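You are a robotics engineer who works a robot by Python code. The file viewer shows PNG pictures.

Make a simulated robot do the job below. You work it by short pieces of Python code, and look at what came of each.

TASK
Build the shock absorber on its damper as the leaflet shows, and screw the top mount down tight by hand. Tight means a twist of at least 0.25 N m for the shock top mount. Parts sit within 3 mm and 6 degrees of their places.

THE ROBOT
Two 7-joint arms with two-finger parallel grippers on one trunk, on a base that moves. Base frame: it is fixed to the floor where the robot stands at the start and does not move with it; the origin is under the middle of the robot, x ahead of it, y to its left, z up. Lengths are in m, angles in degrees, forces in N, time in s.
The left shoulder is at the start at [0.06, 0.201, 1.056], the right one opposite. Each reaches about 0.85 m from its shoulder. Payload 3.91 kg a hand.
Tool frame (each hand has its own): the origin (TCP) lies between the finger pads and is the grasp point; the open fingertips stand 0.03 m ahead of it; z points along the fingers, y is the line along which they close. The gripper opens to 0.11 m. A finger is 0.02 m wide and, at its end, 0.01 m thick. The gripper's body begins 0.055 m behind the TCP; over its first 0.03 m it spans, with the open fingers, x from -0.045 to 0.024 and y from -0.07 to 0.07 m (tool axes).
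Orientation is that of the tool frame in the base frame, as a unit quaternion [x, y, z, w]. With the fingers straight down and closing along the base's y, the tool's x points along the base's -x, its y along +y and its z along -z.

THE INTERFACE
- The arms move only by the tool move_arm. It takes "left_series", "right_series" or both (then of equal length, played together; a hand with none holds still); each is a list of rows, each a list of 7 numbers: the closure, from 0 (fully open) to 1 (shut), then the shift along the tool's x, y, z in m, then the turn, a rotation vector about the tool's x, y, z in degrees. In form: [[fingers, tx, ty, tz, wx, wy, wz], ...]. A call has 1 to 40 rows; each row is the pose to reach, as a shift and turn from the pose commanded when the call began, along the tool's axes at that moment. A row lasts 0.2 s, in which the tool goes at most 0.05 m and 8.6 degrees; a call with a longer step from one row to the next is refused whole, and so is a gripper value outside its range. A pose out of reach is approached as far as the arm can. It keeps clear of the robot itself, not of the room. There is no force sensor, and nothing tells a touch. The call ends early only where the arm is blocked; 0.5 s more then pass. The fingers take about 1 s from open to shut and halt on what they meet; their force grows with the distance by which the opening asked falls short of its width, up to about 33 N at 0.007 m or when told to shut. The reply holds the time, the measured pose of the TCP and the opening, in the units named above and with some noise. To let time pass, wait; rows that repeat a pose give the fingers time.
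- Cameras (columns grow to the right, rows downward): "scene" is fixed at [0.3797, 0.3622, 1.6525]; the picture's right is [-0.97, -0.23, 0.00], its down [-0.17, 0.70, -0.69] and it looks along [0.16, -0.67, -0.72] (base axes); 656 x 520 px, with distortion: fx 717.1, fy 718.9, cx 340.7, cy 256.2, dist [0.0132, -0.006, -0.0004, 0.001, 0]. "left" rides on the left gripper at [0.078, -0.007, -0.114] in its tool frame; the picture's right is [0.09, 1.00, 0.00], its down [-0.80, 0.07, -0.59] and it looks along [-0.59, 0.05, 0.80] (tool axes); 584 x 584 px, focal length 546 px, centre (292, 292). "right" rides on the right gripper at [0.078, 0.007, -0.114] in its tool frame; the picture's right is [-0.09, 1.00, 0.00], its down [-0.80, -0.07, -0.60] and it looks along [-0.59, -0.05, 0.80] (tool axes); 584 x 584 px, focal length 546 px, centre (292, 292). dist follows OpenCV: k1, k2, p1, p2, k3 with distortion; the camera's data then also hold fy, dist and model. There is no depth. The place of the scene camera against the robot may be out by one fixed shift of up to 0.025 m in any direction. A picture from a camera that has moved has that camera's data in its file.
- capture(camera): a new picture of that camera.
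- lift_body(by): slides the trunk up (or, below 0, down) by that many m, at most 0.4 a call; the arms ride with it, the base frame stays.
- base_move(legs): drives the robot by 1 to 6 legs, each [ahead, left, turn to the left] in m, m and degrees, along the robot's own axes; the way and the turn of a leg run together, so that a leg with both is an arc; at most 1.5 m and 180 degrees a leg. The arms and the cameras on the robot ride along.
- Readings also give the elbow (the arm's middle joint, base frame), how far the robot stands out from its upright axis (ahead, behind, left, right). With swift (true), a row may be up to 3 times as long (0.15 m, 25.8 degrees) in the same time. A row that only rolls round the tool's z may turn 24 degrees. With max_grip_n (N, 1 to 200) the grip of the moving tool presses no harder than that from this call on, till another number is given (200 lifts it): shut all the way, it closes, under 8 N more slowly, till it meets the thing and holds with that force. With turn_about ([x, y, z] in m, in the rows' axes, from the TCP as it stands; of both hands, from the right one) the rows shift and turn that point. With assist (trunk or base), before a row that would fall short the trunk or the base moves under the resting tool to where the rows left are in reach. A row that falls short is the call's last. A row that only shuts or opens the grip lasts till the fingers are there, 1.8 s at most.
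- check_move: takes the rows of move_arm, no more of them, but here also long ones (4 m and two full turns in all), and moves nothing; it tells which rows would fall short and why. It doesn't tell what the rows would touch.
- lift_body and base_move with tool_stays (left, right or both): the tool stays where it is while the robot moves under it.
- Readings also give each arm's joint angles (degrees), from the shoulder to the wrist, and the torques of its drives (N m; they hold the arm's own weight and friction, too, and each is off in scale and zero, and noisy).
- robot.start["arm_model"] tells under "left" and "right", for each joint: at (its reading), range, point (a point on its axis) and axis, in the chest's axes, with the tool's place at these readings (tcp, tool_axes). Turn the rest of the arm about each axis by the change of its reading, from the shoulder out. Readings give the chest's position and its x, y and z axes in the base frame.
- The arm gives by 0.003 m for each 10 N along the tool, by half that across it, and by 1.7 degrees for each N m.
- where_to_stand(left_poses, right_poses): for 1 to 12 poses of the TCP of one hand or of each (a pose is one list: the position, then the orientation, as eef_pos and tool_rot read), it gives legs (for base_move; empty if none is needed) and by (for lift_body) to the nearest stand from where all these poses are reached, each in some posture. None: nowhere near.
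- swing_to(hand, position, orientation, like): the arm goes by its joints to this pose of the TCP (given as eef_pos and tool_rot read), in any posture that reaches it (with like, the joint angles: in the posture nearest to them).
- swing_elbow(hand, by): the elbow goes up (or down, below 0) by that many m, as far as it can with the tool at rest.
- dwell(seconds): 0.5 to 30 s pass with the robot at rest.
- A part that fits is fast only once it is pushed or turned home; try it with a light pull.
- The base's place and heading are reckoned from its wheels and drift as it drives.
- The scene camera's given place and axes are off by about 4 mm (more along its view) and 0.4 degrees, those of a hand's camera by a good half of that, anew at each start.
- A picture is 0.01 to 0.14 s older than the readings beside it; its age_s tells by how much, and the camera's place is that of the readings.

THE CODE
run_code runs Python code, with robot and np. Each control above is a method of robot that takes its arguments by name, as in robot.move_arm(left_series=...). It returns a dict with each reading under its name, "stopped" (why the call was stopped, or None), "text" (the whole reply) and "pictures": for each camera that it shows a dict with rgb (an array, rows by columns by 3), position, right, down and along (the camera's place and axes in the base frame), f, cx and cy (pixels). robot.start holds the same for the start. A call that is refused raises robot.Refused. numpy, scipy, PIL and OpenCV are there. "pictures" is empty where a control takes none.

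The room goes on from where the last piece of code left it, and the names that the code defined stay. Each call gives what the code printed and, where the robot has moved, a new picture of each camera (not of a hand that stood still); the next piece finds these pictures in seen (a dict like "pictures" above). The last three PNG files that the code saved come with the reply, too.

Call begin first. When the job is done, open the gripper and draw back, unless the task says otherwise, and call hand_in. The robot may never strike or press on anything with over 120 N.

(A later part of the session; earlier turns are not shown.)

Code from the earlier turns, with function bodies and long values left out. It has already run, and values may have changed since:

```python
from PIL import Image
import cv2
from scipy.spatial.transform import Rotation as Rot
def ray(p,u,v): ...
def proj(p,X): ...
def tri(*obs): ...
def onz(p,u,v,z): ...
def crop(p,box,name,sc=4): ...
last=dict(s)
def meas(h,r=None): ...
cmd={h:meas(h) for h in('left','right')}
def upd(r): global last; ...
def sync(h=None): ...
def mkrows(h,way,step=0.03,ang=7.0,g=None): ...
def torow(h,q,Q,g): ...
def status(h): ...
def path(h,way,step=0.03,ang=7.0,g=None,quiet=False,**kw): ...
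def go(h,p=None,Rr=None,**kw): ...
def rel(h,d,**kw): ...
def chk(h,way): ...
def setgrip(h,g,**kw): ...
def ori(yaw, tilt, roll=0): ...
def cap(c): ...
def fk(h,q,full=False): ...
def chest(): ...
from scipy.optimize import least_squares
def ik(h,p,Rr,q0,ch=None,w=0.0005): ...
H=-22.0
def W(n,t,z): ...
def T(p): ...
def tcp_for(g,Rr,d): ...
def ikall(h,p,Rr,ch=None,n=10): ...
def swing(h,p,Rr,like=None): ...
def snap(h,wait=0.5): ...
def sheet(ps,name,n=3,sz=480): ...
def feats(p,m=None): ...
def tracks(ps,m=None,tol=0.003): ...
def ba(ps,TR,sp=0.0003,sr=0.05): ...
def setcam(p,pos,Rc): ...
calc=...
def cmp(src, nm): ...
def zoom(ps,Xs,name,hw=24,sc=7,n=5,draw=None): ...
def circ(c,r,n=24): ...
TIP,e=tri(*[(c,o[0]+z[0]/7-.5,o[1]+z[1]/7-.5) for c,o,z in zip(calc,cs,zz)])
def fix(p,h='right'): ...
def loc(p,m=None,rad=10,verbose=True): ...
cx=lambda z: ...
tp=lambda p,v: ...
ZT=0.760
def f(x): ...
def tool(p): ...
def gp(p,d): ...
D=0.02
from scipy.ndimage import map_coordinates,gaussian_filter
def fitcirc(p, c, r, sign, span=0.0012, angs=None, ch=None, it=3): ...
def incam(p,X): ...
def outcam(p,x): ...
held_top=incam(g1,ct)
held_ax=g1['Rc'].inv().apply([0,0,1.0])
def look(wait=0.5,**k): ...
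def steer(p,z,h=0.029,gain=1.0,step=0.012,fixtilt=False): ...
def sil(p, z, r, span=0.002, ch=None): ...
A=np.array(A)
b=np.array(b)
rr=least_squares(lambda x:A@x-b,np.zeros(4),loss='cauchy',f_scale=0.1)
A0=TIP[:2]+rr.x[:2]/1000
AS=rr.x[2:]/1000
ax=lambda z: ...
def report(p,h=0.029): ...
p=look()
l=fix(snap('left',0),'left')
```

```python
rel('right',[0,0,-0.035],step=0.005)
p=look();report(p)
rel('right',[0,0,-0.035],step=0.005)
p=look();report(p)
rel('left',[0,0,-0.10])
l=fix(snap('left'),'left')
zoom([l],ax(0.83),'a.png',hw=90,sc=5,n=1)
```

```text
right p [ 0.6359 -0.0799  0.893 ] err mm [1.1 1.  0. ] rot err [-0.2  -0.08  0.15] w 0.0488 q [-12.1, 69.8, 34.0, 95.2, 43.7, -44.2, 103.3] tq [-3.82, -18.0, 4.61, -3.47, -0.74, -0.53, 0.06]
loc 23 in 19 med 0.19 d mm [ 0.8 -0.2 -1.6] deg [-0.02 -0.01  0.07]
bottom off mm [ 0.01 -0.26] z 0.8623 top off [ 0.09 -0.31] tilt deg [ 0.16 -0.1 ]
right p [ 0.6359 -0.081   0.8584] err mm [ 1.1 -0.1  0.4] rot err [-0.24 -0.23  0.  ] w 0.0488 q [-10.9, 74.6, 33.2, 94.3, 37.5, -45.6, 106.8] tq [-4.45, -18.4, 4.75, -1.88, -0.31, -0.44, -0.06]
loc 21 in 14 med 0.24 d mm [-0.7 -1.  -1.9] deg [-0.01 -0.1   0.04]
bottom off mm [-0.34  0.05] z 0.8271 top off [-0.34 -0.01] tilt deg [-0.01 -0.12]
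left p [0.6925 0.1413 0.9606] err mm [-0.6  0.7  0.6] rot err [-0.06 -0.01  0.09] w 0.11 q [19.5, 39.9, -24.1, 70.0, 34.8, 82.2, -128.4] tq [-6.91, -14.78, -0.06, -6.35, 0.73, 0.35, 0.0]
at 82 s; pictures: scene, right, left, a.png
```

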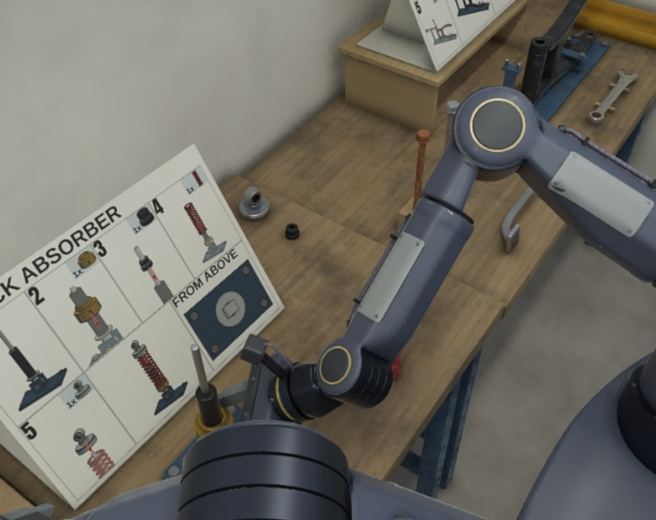

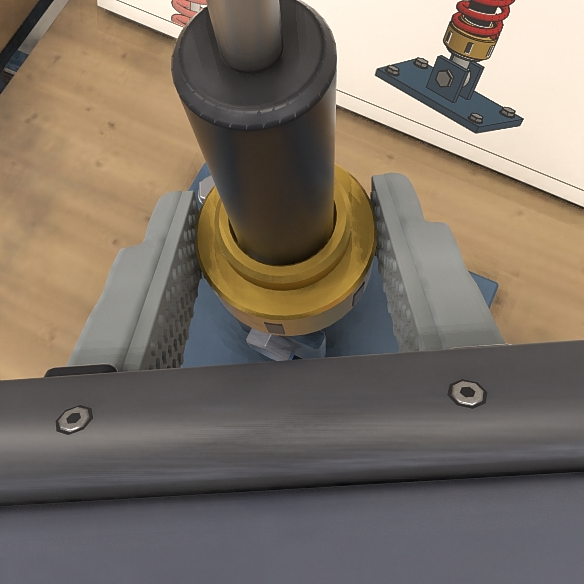

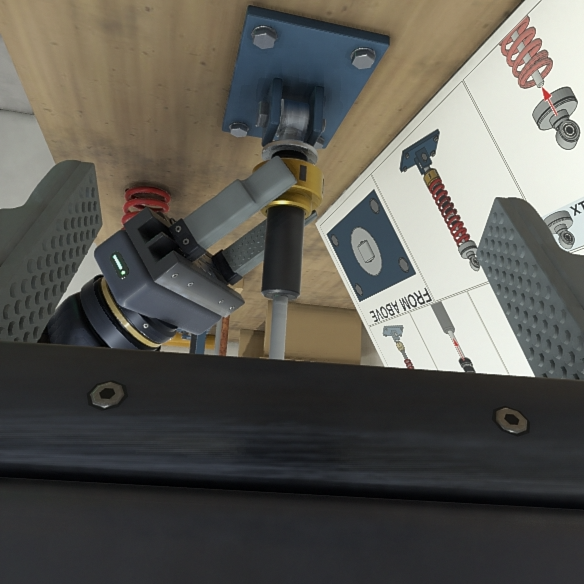

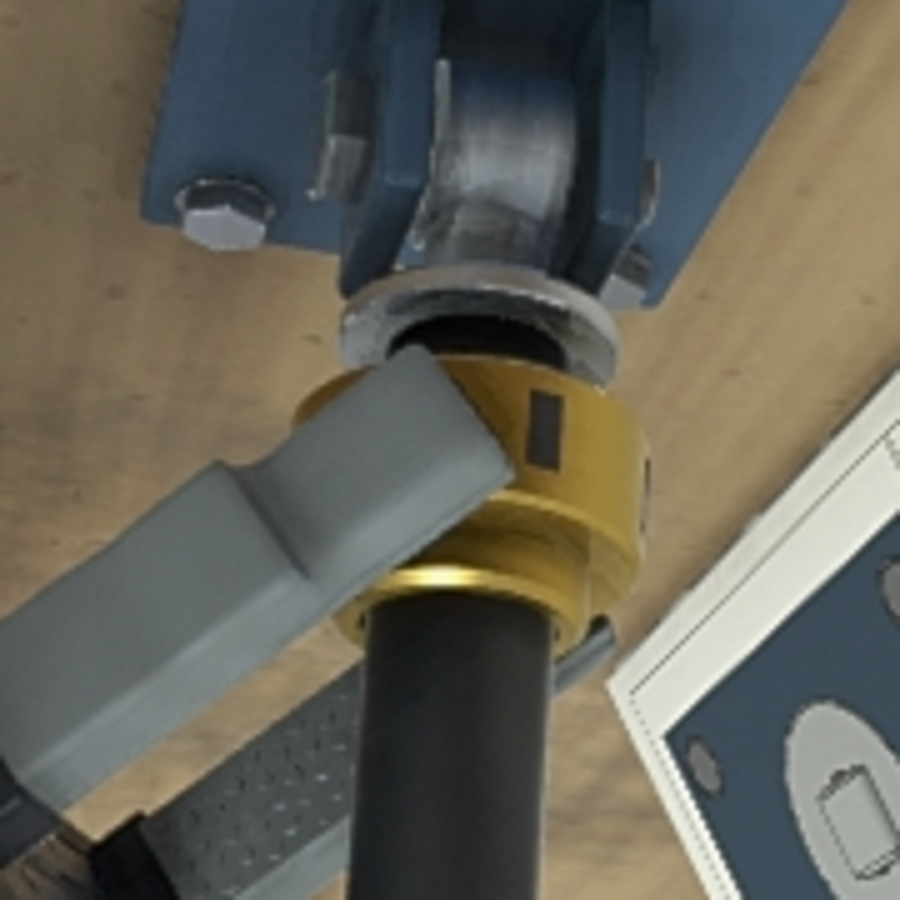

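```python
ls=[]
for dz in(0.008,0.003,0.002,0.002):
    rel('right',[0,0,-dz],step=0.002)
    p=look();report(p);print('cmd z',cmd['right'][0][2])
    ls.append(fix(snap('left',0),'left'))
zoom(ls,ax(0.822),'a.png',hw=45,sc=7,n=2)
```

```text
right p [ 0.6341 -0.0795  0.8514] err mm [-0.7  1.4  1.4] rot err [-0.24 -0.23  0.26] w 0.0488 q [-10.7, 75.6, 33.0, 94.0, 36.3, -45.8, 107.4] tq [-4.89, -16.62, 4.74, -1.5, -0.45, -0.26, 0.06]
loc 27 in 19 med 0.22 d mm [ 0.5 -1.  -1.8] deg [-0.16 -0.17  0.05]
bottom off mm [-0.72  0.12] z 0.8192 top off [-0.83  0.09] tilt deg [-0.22 -0.05]
cmd z 0.8499833966903415
right p [ 0.6347 -0.0808  0.8486] err mm [-0.1  0.1  1.6] rot err [-0.24 -0.23  0.26] w 0.0488 q [-10.6, 76.0, 32.9, 93.9, 35.9, -45.9, 107.6] tq [-4.88, -17.33, 5.0, -1.26, -0.3, -0.13, 0.0]
loc 24 in 16 med 0.15 d mm [ 1.2 -1.5 -1.7] deg [-0.1  -0.13 -0.08]
bottom off mm [-0.62  0.22] z 0.8172 top off [-0.68  0.2 ] tilt deg [-0.12 -0.03]
cmd z 0.8469833966903415
right p [ 0.6356 -0.0818  0.8462] err mm [ 0.8 -0.9  1.2] rot err [-0.21  0.03  0.16] w 0.0488 q [-10.5, 76.2, 32.9, 93.7, 35.8, -45.6, 107.6] tq [-4.37, -17.65, 4.84, -2.24, -0.53, -0.5, 0.04]
loc 21 in 14 med 0.4 d mm [ 0.5 -0.9 -2.1] deg [-0.16 -0.05  0.  ]
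bottom off mm [-0.29 -0.07] z 0.8158 top off [-0.26 -0.05] tilt deg [0.05 0.05]
cmd z 0.8449833966903415
right p [ 0.6354 -0.0818  0.846 ] err mm [ 0.6 -0.9  3. ] rot err [-0.18 -0.33 -0.1 ] w 0.0488 q [-10.4, 76.4, 32.9, 93.8, 35.2, -46.0, 108.0] tq [-3.81, -15.31, 4.05, -1.26, -0.11, -0.24, 0.01]
loc 18 in 14 med 0.19 d mm [ 0.3 -0.7 -1. ] deg [-0.23 -0.01  0.02]
bottom off mm [-0.22 -0.09] z 0.8155 top off [-0.36 -0.15] tilt deg [-0.27 -0.12]
cmd z 0.8429833966903415
at 87 s; pictures: scene, right, a.png
```

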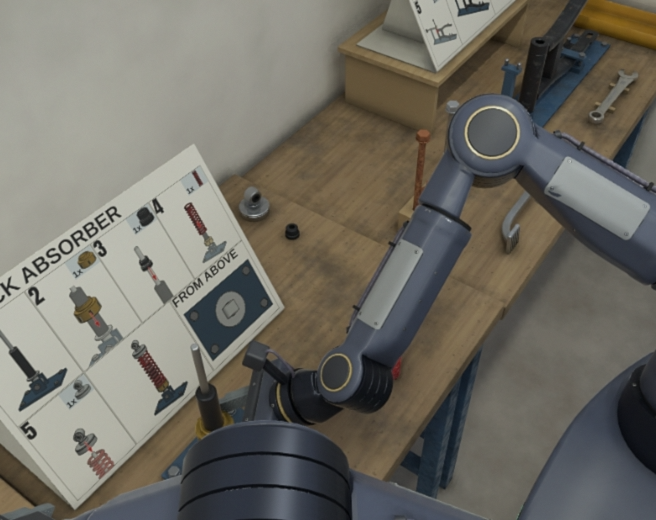

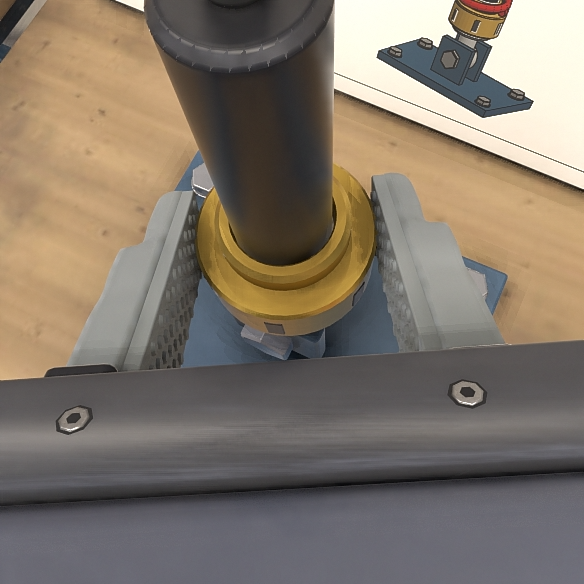

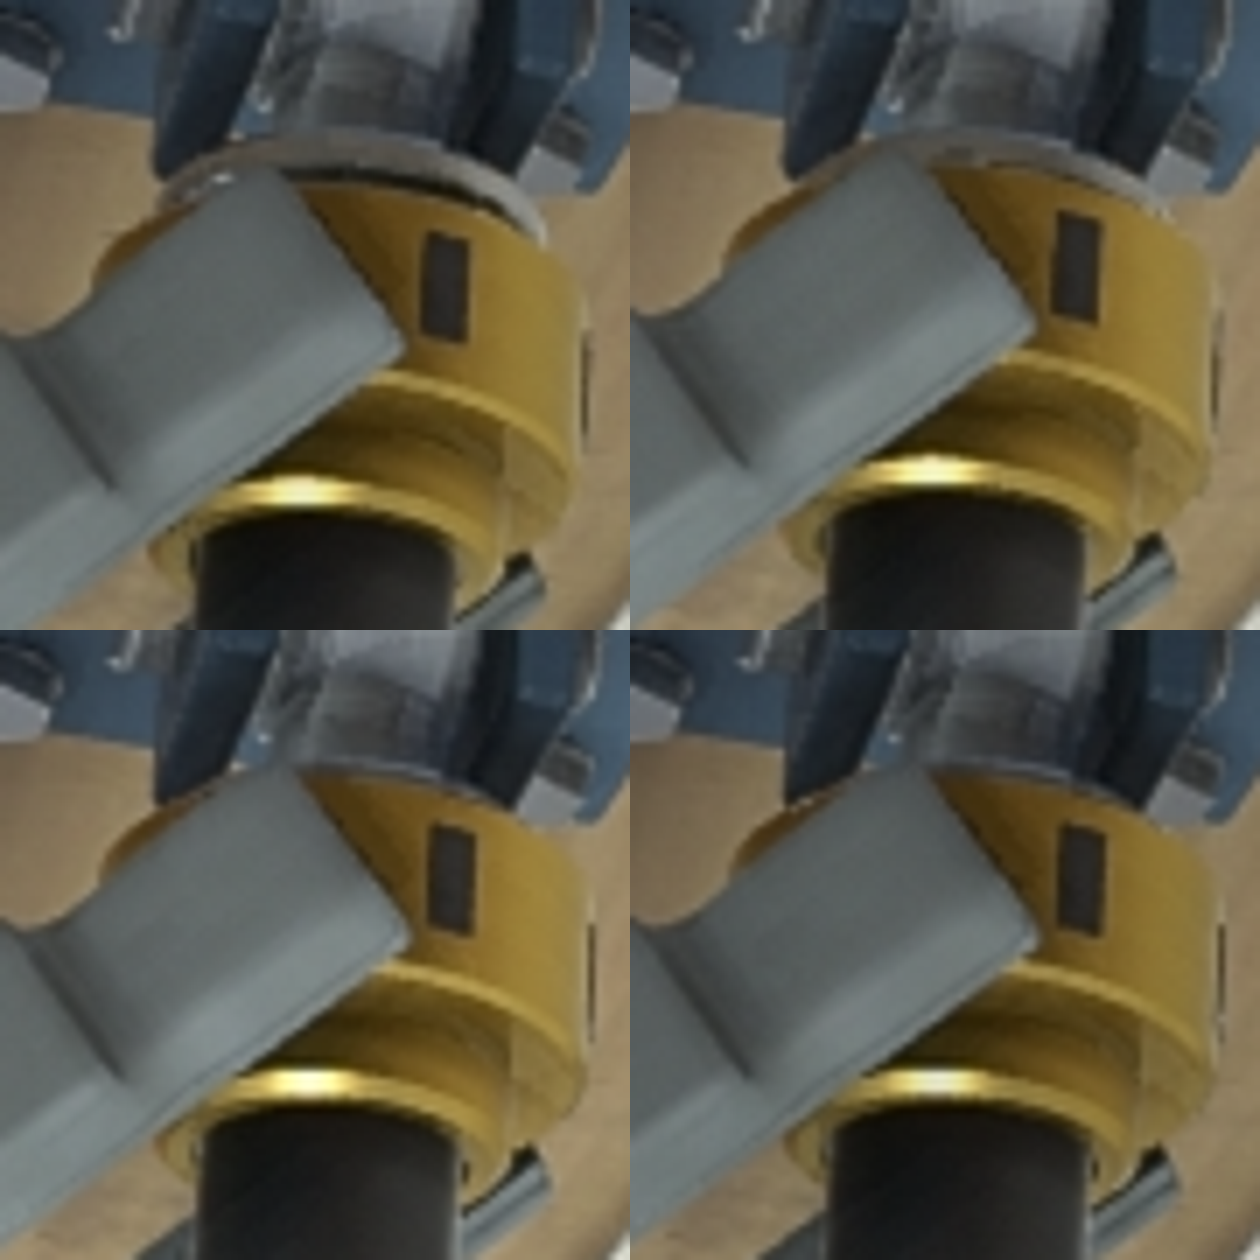

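```python
rel('right',[0,0,-0.001]);p=look();report(p)
rel('right',[0,0,0.003],quiet=True)
setgrip('right',0.35)
P,Q=cmd['right']
path('right',[(P-Q.apply([0,0,0.06]),Q),(P-Q.apply([0,0,0.06])+[0,0,0.12],Q)],step=0.02)
l=fix(snap('left'),'left')
zoom([l],ax(0.822),'a.png',hw=45,sc=7,n=2)
```

```text
right p [ 0.6353 -0.0818  0.8459] err mm [ 0.5 -0.9  3.9] rot err [-0.07 -0.48 -0.05] w 0.0488 q [-10.4, 76.4, 32.9, 93.8, 35.0, -46.1, 108.1] tq [-3.62, -13.94, 3.48, -0.93, 0.07, -0.08, -0.03]
loc 18 in 14 med 0.17 d mm [ 0.3 -0.9 -1.2] deg [-0.12  0.01 -0.04]
bottom off mm [-0.32 -0.08] z 0.8153 top off [-0.48 -0.22] tilt deg [-0.31 -0.27]
right p [ 0.6333 -0.0801  0.8451] err mm [-1.5  0.8  0.1] rot err [-0.18 -0.33 -0.1 ] w 0.0713 q [-10.4, 76.4, 32.9, 93.9, 35.3, -46.1, 108.0] tq [-5.28, -18.32, 5.05, -2.41, -0.52, -0.21, -0.04]
right p [ 0.5875 -0.0872  1.0018] err mm [0.6 0.4 1.3] rot err [-0.25 -0.08 -0.  ] w 0.0713 q [-12.6, 52.0, 40.0, 105.5, 60.9, -45.3, 96.0] tq [-4.49, -15.39, 4.69, -4.18, -0.59, -0.17, 0.01]
at 92 s; pictures: scene, right, a.png
```

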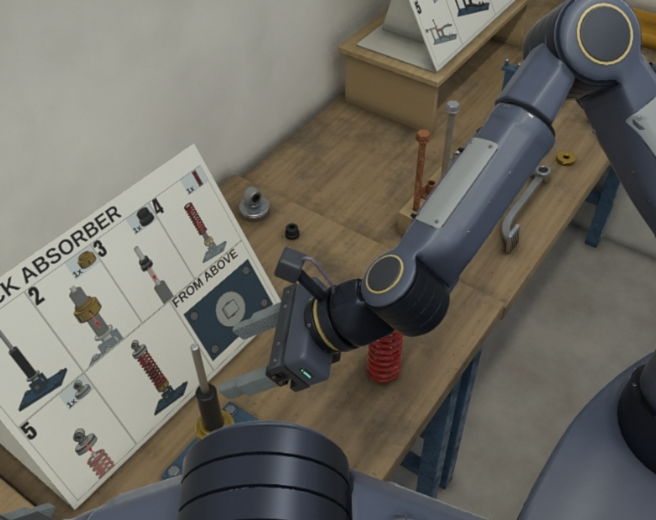

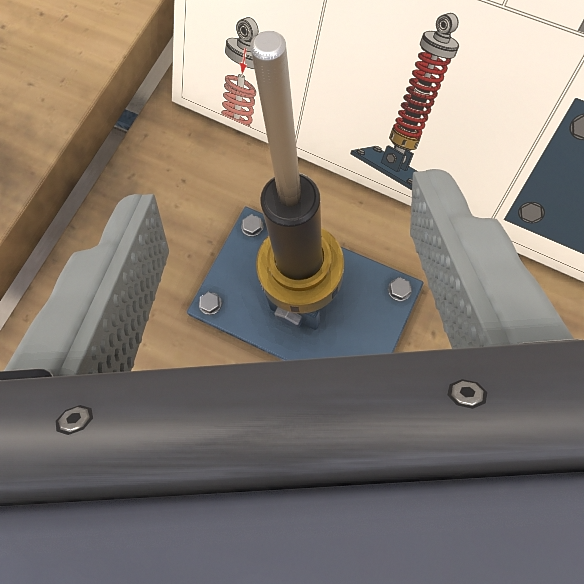

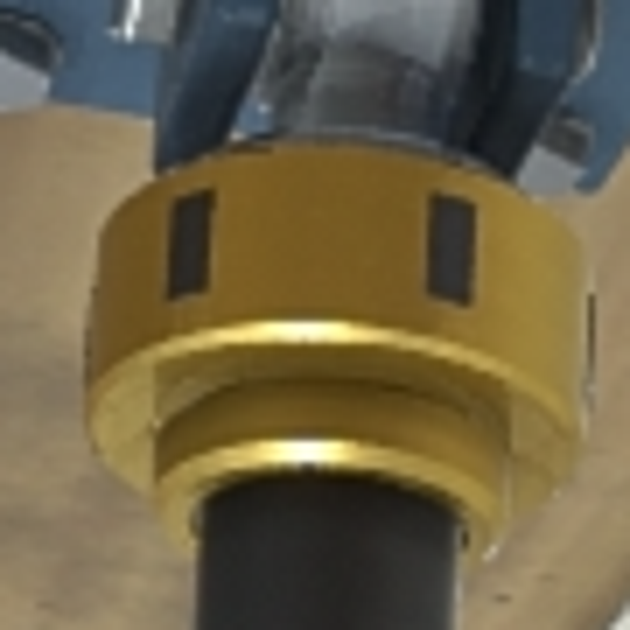

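```python
way=[(W(0.57,0.10,1.08),ori(H+25,54,180)),(W(0.66,-0.20,1.06),ori(H,54,180)),(W(0.72,-0.22,0.98),ori(H,54,180))]
chk('right',way+[(W(0.80,-0.22,0.79),ori(H,54,180))])
path('right',way);vb=[fix(snap('right'))]
for g,y,t in [((0.80,-0.22,0.92),0,48),((0.76,-0.22,0.85),0,62)]:
    ok=go('right',W(*g),ori(H+y,t,180));vb.append(fix(snap('right')));print(T(last['right_elbow']))
    if not ok:break
sheet(vb,'a.png',2,584)
```

```text
every row is in reach
right p [ 0.5846 -0.4711  0.9796] err mm [-0.6  2.6 -0.4] rot err [ 0.03 -0.18  0.03] w 0.0713 q [23.9, 40.0, 32.8, 100.9, 56.0, -29.6, 94.4] tq [-4.53, -16.31, 4.5, -3.97, -0.39, -0.14, 0.02]
right p [ 0.6601 -0.5032  0.919 ] err mm [ 0.8  0.5 -1. ] rot err [-0.2  -0.18 -0.03] w 0.0713 q [16.4, 54.8, 24.7, 77.7, 77.8, -24.8, 70.2] tq [-5.28, -19.23, 4.03, -4.05, -0.36, 0.32, 0.03]
[ 0.4033 -0.3396  1.215 ]
right p [ 0.6232 -0.4877  0.8516] err mm [1.  1.  1.6] rot err [-0.16 -0.3   0.01] w 0.0713 q [32.9, 66.5, 37.9, 92.4, 15.7, -40.2, 112.1] tq [-4.95, -17.92, 5.8, -1.58, -0.66, -0.46, 0.05]
[ 0.4022 -0.4032  1.1256]
at 100 s; pictures: scene, right, a.png
```

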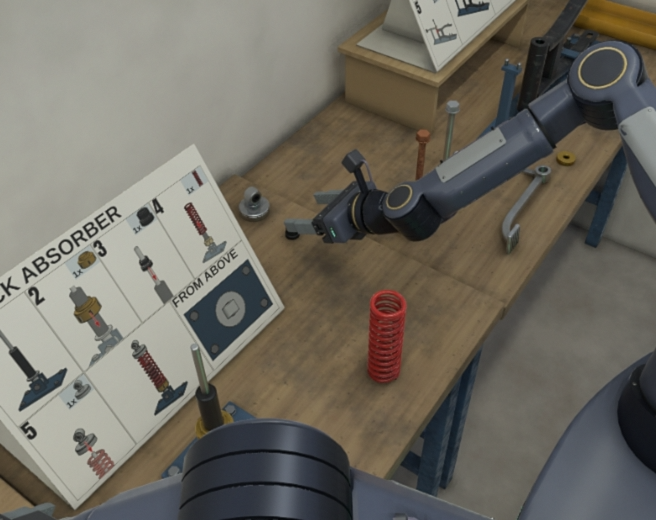

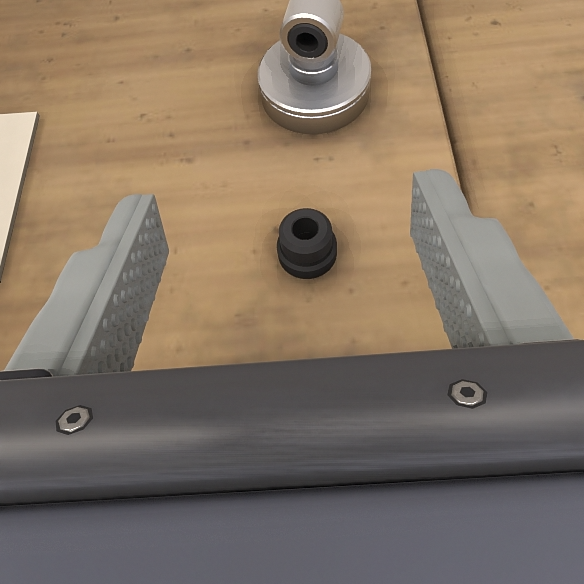

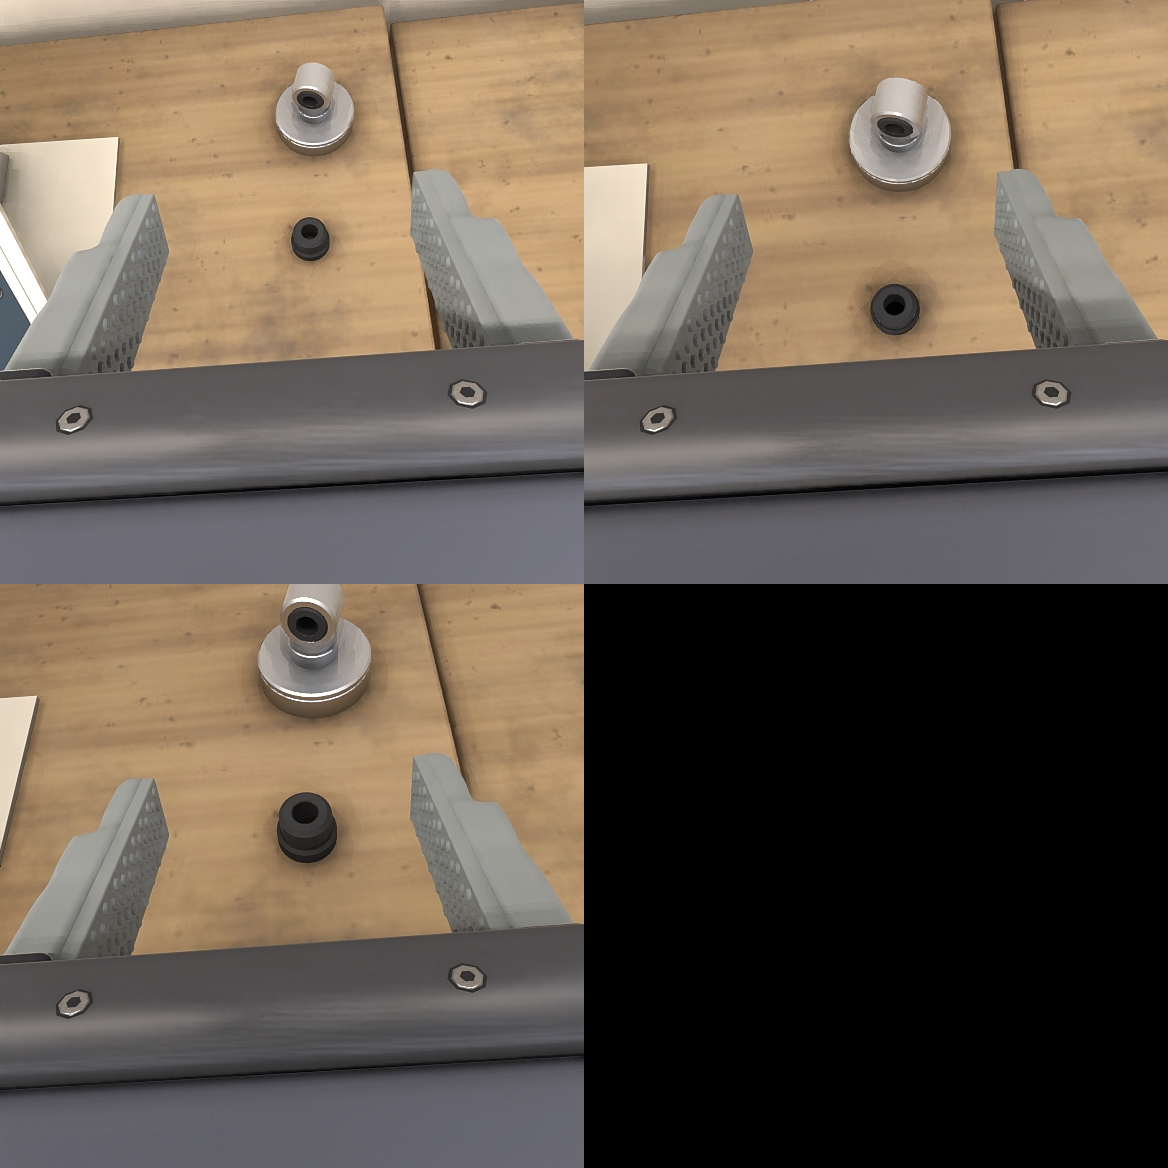

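```python
def fmask(w):
    m=np.zeros((584,584),np.uint8);x=(0.11-w)*1750
    cv2.fillPoly(m,[np.array([(0,0),(583,0),(583,195),(520-x,155),(468-x,158),(468-x,240),(520-x,335),(75+x,362),(115+x,260),(95+x,186),(50+x,186),(0,240)],np.int32)],255);return m
def align(ps,ms):
    F=[feats(p,m) for p,m in zip(ps,ms)];bf=cv2.BFMatcher();prs=[]
    for i in range(len(ps)):
        for j in range(i+1,len(ps)):
            A=[];B=[]
            for a,b in bf.knnMatch(F[i][1],F[j][1],k=2):
                u,v=F[i][0][a.queryIdx],F[j][0][a.trainIdx]
                if a.distance<0.8*b.distance and np.linalg.norm(onz(ps[i],*u,ZT)-onz(ps[j],*v,ZT))<0.004: A.append(u);B.append(v)
            if A: prs.append((i,j,np.array(A),np.array(B)))
    def bp(p,uv):
        d=p['Rc'].apply(np.c_[(uv-291.5)/546.3,np.ones(len(uv))]);return p['position']+d*((ZT-p['position'][2])/d[:,2:])
    mk=lambda x:[setcam(p,p['position']+y[:3]/1000,Rot.from_rotvec(y[3:]/1000)*p['Rc']) for p,y in zip(ps,x.reshape(-1,6))]
    x=np.zeros(6*len(ps))
    for sc in(1.5,0.2):
        def f(x):
            q=mk(x);e=np.vstack([(bp(q[i],A)-bp(q[j],B))[:,:2]*1000 for i,j,A,B in prs]);e=e/np.sqrt(1+(e**2).sum(1,keepdims=True)/sc**2)/0.15
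            return np.r_[e.ravel(),(x.reshape(-1,6)/[.8,.8,.8,1.5,1.5,1.5]).ravel()]
        r=least_squares(f,x);x=r.x
    print([(i,j,len(A)) for i,j,A,B in prs],'med mm',np.median(np.abs(r.fun[:-len(x)]))*0.15);print(np.round(x.reshape(-1,6),1))
    return mk(x)
vb2=align(vb,[fmask(0.0713)]*3)
B,e=tri((vb2[0],309.5,231),(vb2[1],894.5-584,304.5),(vb2[2],305,812.5-584));print(B,T(B),e)
bz=lambda z:np.array([B[0],B[1],z])
def bright(p,g=0.55):
    q=dict(p);q['rgb']=(255*(p['rgb']/255.)**g).astype(np.uint8);return q
zoom([bright(v) for v in vb2],bz(0.772),'a.png',hw=42,sc=7,n=3,draw=np.r_[circ(B,0.0055,12),circ(B-[0,0,0.002],0.0105),circ(bz(ZT),0.013)])
M,e=tri((vb2[0],314.5,114),(vb2[1],899.5-584,136),(vb2[2],314.5,657-584));print(M,T(M),e)
zoom(vb2,M,'b.png',hw=72,sc=4,n=3,draw=np.r_[circ(M,0.027),circ([M[0],M[1],ZT],0.027)])
```

```text
[(0, 1, 72), (0, 2, 41), (1, 2, 28)] med mm 0.06253111315222104
[[-0.7  0.1  0.2 -0.3  1.   0.2]
 [ 0.5 -0.  -0.  -0.3  0.   0.5]
 [ 0.3 -0.1 -0.7  1.6 -0.8 -0.7]]
[ 0.6725 -0.5112  0.7819] [ 0.8151 -0.222   0.7819] [0.0002, 0.0001, 0.0001]
[ 0.7564 -0.5558  0.7738] [ 0.9095 -0.2319  0.7738] [0.0006, 0.0004, 0.0003]
at 100 s; pictures: a.png, b.png
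```

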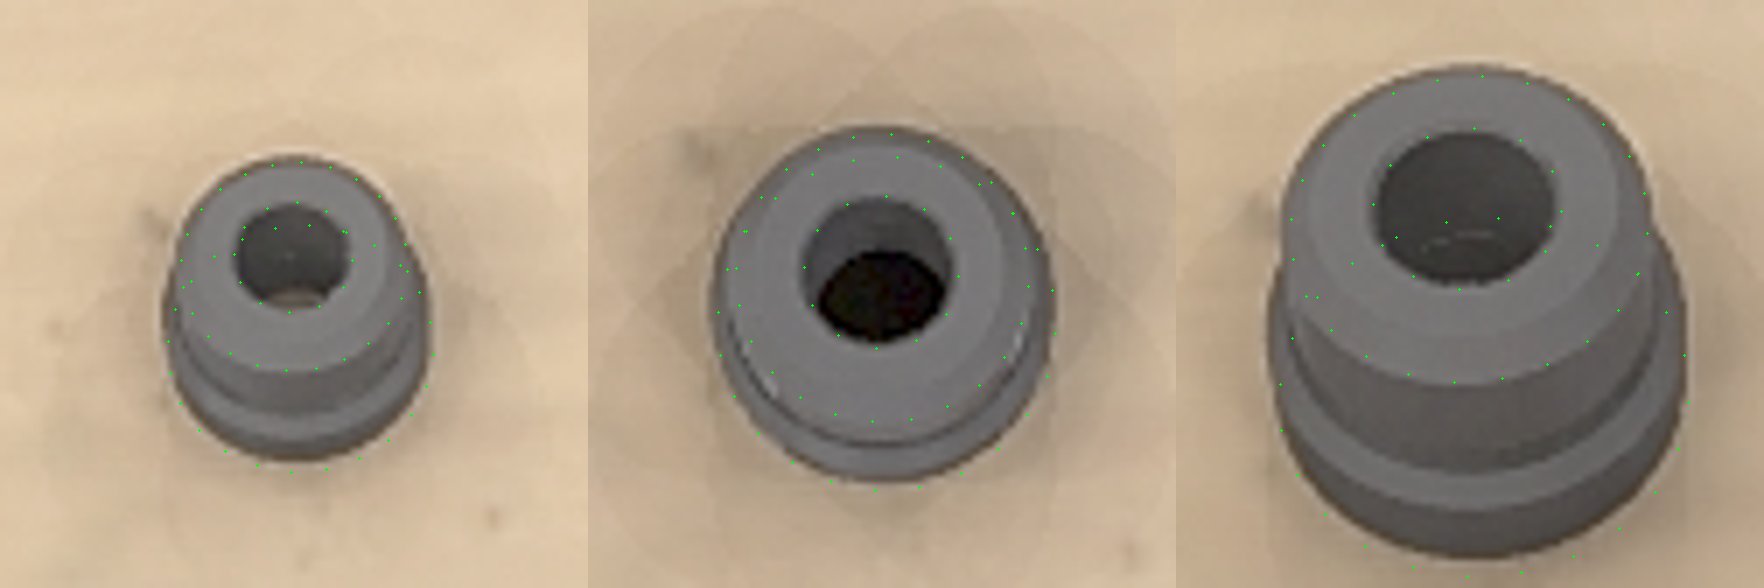

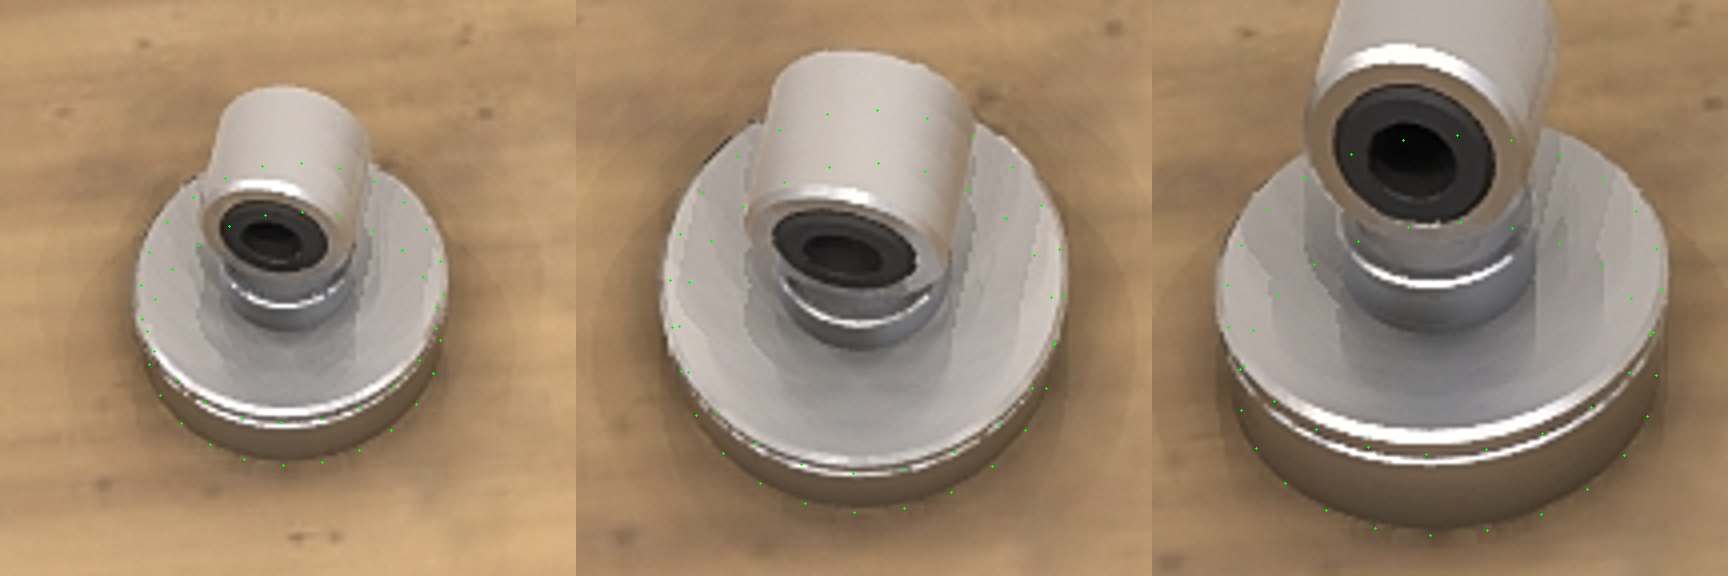

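```python
G=bz(0.7838);Rg=ori(H,54,180)
bias=np.array([0.0,-0.003,-0.001])
go('right',tcp_for(G+[0,0,0.03]+bias,Rg,D),Rg,g=0.55)
p=fix(snap('right'));vb3=align(vb+[p],[fmask(0.0713)]*3+[fmask(0.05)]);p=vb3[-1]
B=onz(p,*proj(p,B),B[2]);B,rb,e=fitcirc(p,B,0.0054,1,span=0.002);print(B,rb,e)
G=bz(0.7838);d=G-gp(p,D);print(d,np.degrees((tool(p)[1]*Rg.inv()).as_rotvec()))
path('right',[(cmd['right'][0]+[d[0],d[1],0],Rg),(cmd['right'][0]+d,Rg)],step=0.008)
p=fix(snap('right'));vb3=align(vb+[p],[fmask(0.0713)]*3+[fmask(0.05)]);p=vb3[-1]
B,rb,e=fitcirc(p,B,0.0054,1,span=0.002);print(B,rb,e,'grip pt rel',(gp(p,D)-bz(0.7838))*1000)
zoom([bright(p)],bz(0.772),'a.png',hw=80,sc=6,n=1,draw=np.r_[circ(B,rb,12),circ(B-[0,0,0.002],0.011),circ(bz(0.7615),0.013)])
```

```text
right p [ 0.6594 -0.5078  0.8269] err mm [1.9 0.3 2.3] rot err [ 0.16 -0.05  0.09] w 0.0493 q [24.1, 67.6, 29.1, 77.9, 35.9, -27.2, 101.1] tq [-5.53, -20.08, 4.93, -2.61, -0.43, -0.25, 0.06]
[(0, 1, 72), (0, 2, 41), (0, 3, 21), (1, 2, 28), (1, 3, 17), (2, 3, 24)] med mm 0.05950695498784467
[[-0.5  0.3  0.2 -0.2  1.   0.5]
 [ 0.7  0.2 -0.1 -0.  -0.   0.9]
 [ 0.5  0.1 -0.8  1.7 -0.8 -0.4]
 [-0.8 -0.5  0.4 -0.3 -0.4 -0.9]]
[ 0.6735 -0.5135  0.7819] 0.006539685805102644 0.7898839908202409
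[ 0.0005 -0.0021 -0.0329] [ 0.0241 -0.0391  0.0578]
right p [ 0.6591 -0.5105  0.7925] err mm [ 1.  -0.3  0.8] rot err [ 0.16 -0.05  0.09] w 0.0493 q [26.1, 72.7, 30.3, 75.2, 30.1, -27.8, 102.9] tq [-5.61, -19.76, 5.03, -2.87, -0.49, -0.27, 0.04]
[(0, 1, 72), (0, 2, 41), (0, 3, 9), (1, 2, 28), (1, 3, 8), (2, 3, 16)] med mm 0.06259934898950723
[[-0.4  0.2  0.3 -0.3  0.7  0.3]
 [ 0.9  0.1 -0.  -0.2 -0.3  0.6]
 [ 0.7  0.  -0.8  1.6 -1.3 -0.6]
 [-1.2 -0.2  0.3  0.1  0.4 -0.1]]
[ 0.6729 -0.5128  0.7819] 0.005573476506119843 0.8983273394245128 grip pt rel [ 0.0424 -1.0169 -1.5446]
at 103 s; pictures: scene, right, a.png
```

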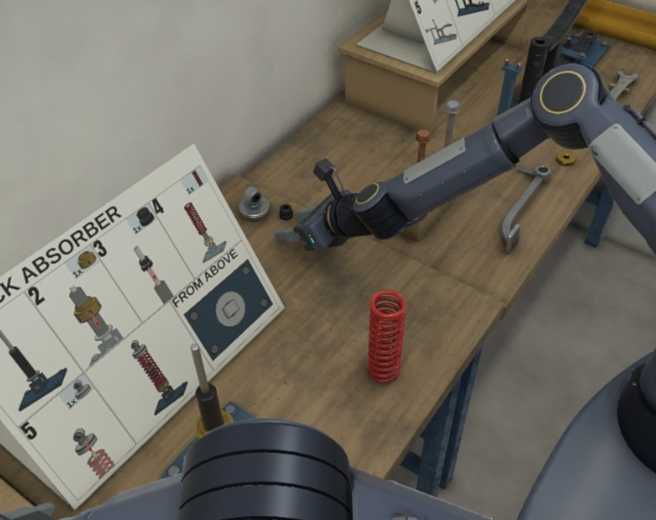

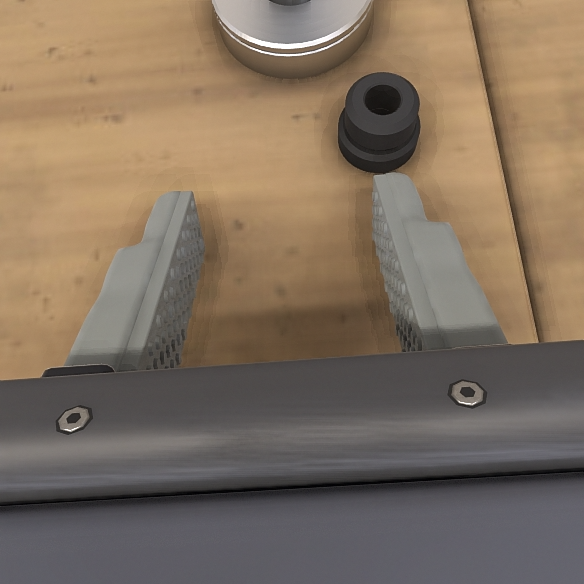

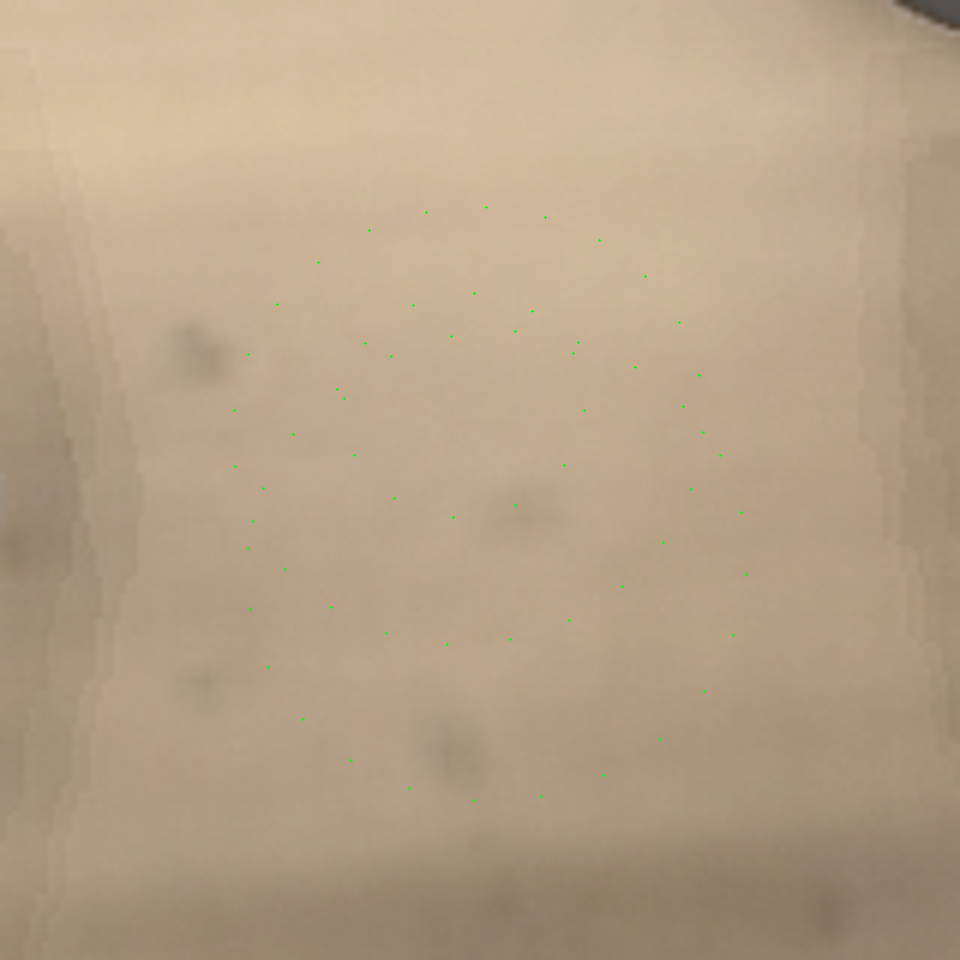

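```python
Bold=np.array([0.6725,-0.5112,0.7819])
p_lo=p
B=onz(p,382,99.5,0.7819);print(B,T(B),np.linalg.norm(B-Bold),fitcirc(p,B,0.0054,1))
rel('right',[0,0,0.05],step=0.015)
p=fix(snap('right'));vb3=align(vb+[p],[fmask(0.0713)]*3+[fmask(0.05)]);p=vb3[-1]
print(fitcirc(p,B,0.0054,1,span=0.002))
zoom([p],M,'b.png',hw=100,sc=4,n=1,draw=np.r_[circ(M,0.027),circ([M[0],M[1],ZT],0.027),circ(B,0.0054,12)])
```

```text
[ 0.6981 -0.5574  0.7819] [ 0.8561 -0.2553  0.7819] 0.052850533084075633 (array([ 0.6981, -0.5576,  0.7819]), np.float64(0.005295768314025231), np.float64(0.047081176656654615))
right p [ 0.659  -0.5094  0.8426] err mm [0.9 0.8 0.9] rot err [ 0.16 -0.05  0.09] w 0.0493 q [23.5, 65.4, 28.7, 78.7, 38.8, -26.6, 99.6] tq [-5.29, -20.24, 4.49, -3.15, -0.36, -0.09, -0.03]
[(0, 1, 72), (0, 2, 41), (0, 3, 34), (1, 2, 28), (1, 3, 27), (2, 3, 38)] med mm 0.06585105732530984
[[-0.8  0.2  0.3 -0.2  1.2 -0. ]
 [ 0.3  0.1 -0.  -0.1  0.1  0.3]
 [ 0.1  0.1 -0.7  1.6 -0.9 -0.9]
 [ 0.3 -0.5 -0.2 -0.1 -0.1  0.6]]
(array([ 0.6975, -0.5574,  0.7819]), np.float64(0.005300492714708304), np.float64(0.122431915891303))
at 105 s; pictures: scene, right, b.png
```

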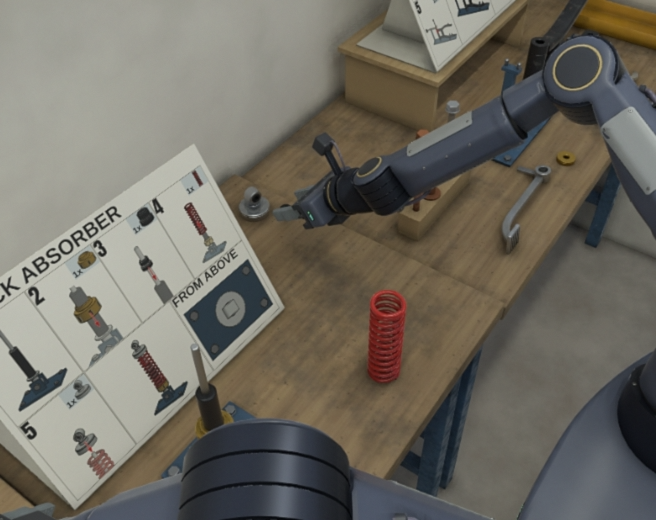

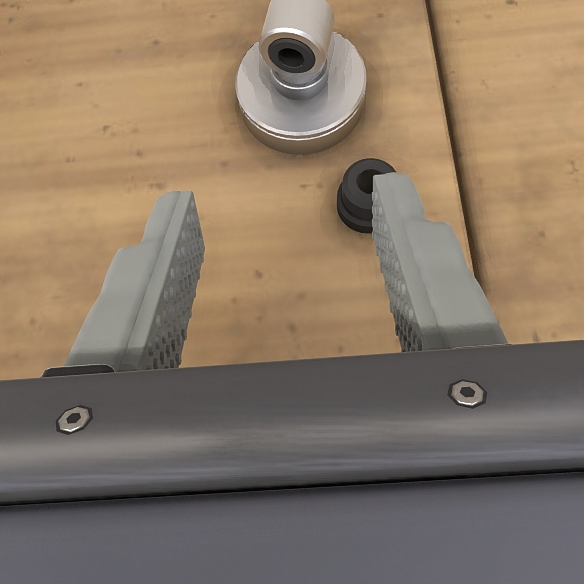

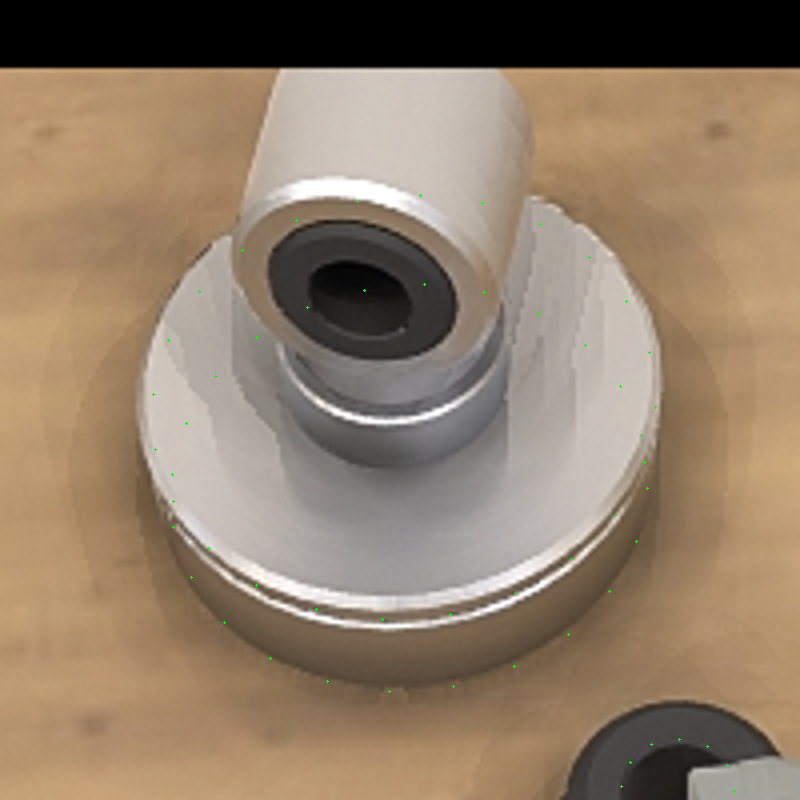

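```python
B=np.array([0.6978,-0.5575,0.7819]);G=bz(0.7838)
d=G+[0,0,0.03]-gp(p,D)
chk('right',[(cmd['right'][0]+d,Rg),(cmd['right'][0]+d-[0,0,0.03],Rg)])
go('right',cmd['right'][0]+d,Rg,g=0.6,step=0.015)
p=fix(snap('right'));vb3=align(vb+[p],[fmask(0.0713)]*3+[fmask(0.044)]);p=vb3[-1];hov=p
Bn,rb,e=fitcirc(p,B,0.0053,1,span=0.002);print(Bn,rb,e)
if e<0.2 and np.linalg.norm(Bn-B)<0.002:
    B=Bn;G=bz(0.7845);d=G-gp(p,D);print(d,np.degrees((tool(p)[1]*Rg.inv()).as_rotvec()))
    path('right',[(cmd['right'][0]+[d[0],d[1],0],Rg),(cmd['right'][0]+d,Rg)],step=0.008)
    p=fix(snap('right'));vb3=align(vb+[hov,p],[fmask(0.0713)]*3+[fmask(0.044)]*2);p=vb3[-1]
    B,rb,e=fitcirc(p,B,0.0053,1,span=0.002);print(B,rb,e,'grip pt rel',(gp(p,D)-bz(0.7838))*1000)
zoom([bright(p)],bz(0.772),'a.png',hw=80,sc=6,n=1,draw=np.r_[circ(B,rb,12),circ(B-[0,0,0.002],0.011),circ(bz(0.7615),0.013)])
```

```text
every row is in reach
right p [ 0.6849 -0.5546  0.8234] err mm [ 1.1 -0.1  0.2] rot err [0.03 0.08 0.13] w 0.0443 q [21.2, 70.0, 22.6, 64.9, 46.4, -16.9, 93.0] tq [-6.07, -20.92, 4.22, -3.63, -0.35, -0.16, 0.04]
[(0, 1, 72), (0, 2, 41), (0, 3, 26), (1, 2, 28), (1, 3, 29), (2, 3, 14)] med mm 0.06355078557878355
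[[-0.7  0.4  0.2  0.1  0.8  0.3]
 [ 0.6  0.3 -0.   0.1 -0.   0.7]
 [ 0.4  0.3 -0.7  1.8 -0.9 -0.5]
 [-0.2 -0.9 -0.2 -0.5  0.3 -0.3]]
[ 0.6977 -0.5572  0.7819] 0.005366314235672076 0.07941970340204262
[ 0.0002  0.0003 -0.0292] [0.0198 0.1568 0.1202]
right p [ 0.685  -0.5546  0.7948] err mm [ 1.  -0.4  0.8] rot err [0.03 0.08 0.13] w 0.0443 q [23.2, 74.4, 25.2, 62.4, 41.1, -17.6, 94.4] tq [-6.0, -21.01, 4.35, -3.74, -0.35, -0.12, 0.04]
[(0, 1, 72), (0, 2, 41), (0, 3, 26), (0, 4, 6), (1, 2, 28), (1, 3, 29), (1, 4, 4), (2, 3, 14), (2, 4, 4), (3, 4, 22)] med mm 0.06549273178165062
[[-0.8  0.3  0.3 -0.1  0.9  0.5]
 [ 0.5  0.2  0.  -0.1  0.1  0.9]
 [ 0.3  0.2 -0.7  1.6 -0.9 -0.3]
 [-0.  -0.1  0.1 -0.1  0.2  0.4]
 [ 0.  -0.7 -0.6  0.3 -0.1 -1.3]]
[ 0.6977 -0.5572  0.7819] 0.005362890122389416 0.004629136044996367 grip pt rel [ 0.6653 -1.1387  1.0524]
at 109 s; pictures: scene, right, a.png
```

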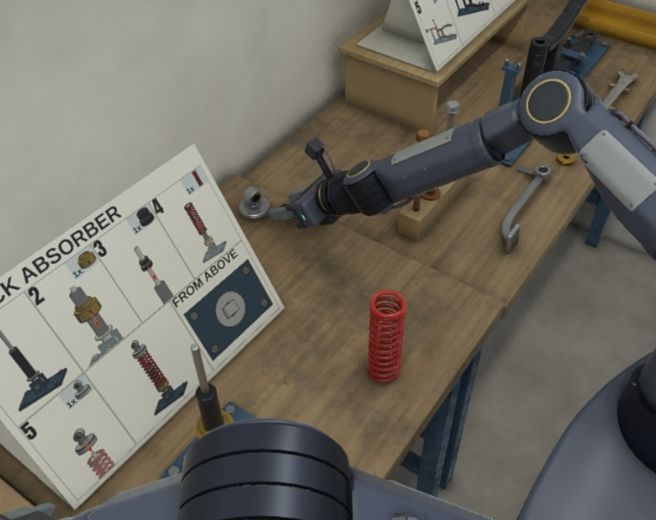

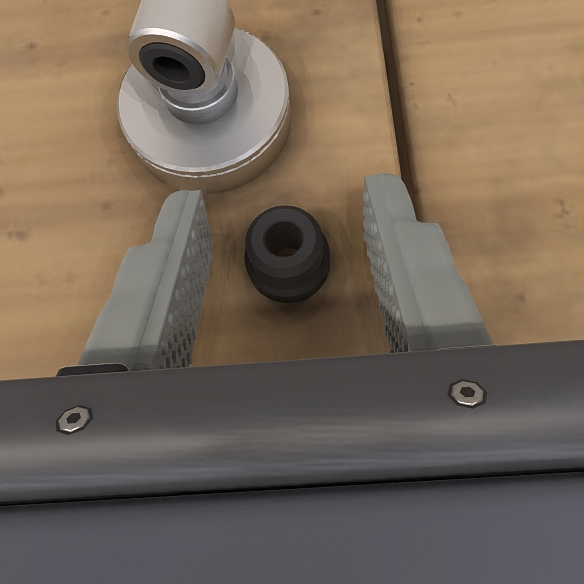

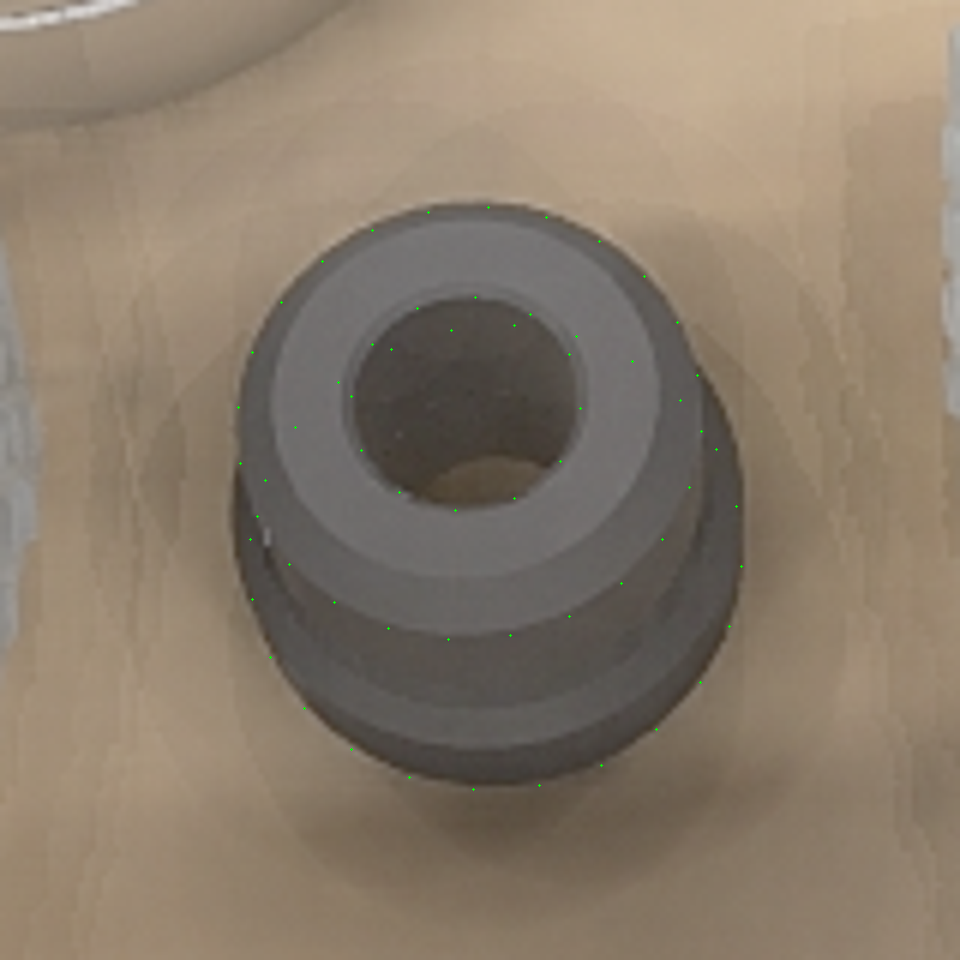

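```python
pre=p
rel('right',[-0.0004,0.0009,-0.001],quiet=True)
setgrip('right',0.72)
setgrip('right',1.0,max_grip_n=15)
g1=fix(snap('right'))
rel('right',[0,0,0.05],step=0.01)
g2=fix(snap('right'))
im=Image.new('RGB',(1600,800))
for i,g in enumerate((g1,g2)): im.paste(Image.fromarray(bright(g)['rgb']).crop((207,170,367,330)).resize((800,800),Image.BICUBIC),(800*i,0))
im.save('a.png')
```

```text
right p [ 0.6841 -0.5545  0.7934] err mm [ 0.5 -1.2  0.4] rot err [ 0.06 -0.03  0.04] w 0.0324 q [23.5, 74.7, 25.8, 62.5, 40.2, -17.9, 94.8] tq [-6.28, -21.42, 4.09, -3.4, -0.25, -0.08, 0.01]
right p [ 0.6836 -0.5537  0.7942] err mm [ 0.  -0.4  1.2] rot err [ 0.06 -0.03  0.04] w 0.0226 q [23.5, 74.5, 25.8, 62.7, 40.2, -18.1, 94.8] tq [-6.45, -18.91, 3.57, -3.01, -0.09, -0.05, -0.04]
right p [ 0.6844 -0.5535  0.8445] err mm [ 0.8 -0.2  1.5] rot err [-0.07  0.1   0.08] w 0.0226 q [19.8, 67.3, 21.2, 66.1, 50.6, -16.4, 91.1] tq [-5.76, -20.68, 4.14, -3.9, -0.3, -0.09, 0.04]
at 114 s; pictures: scene, right, a.png
```

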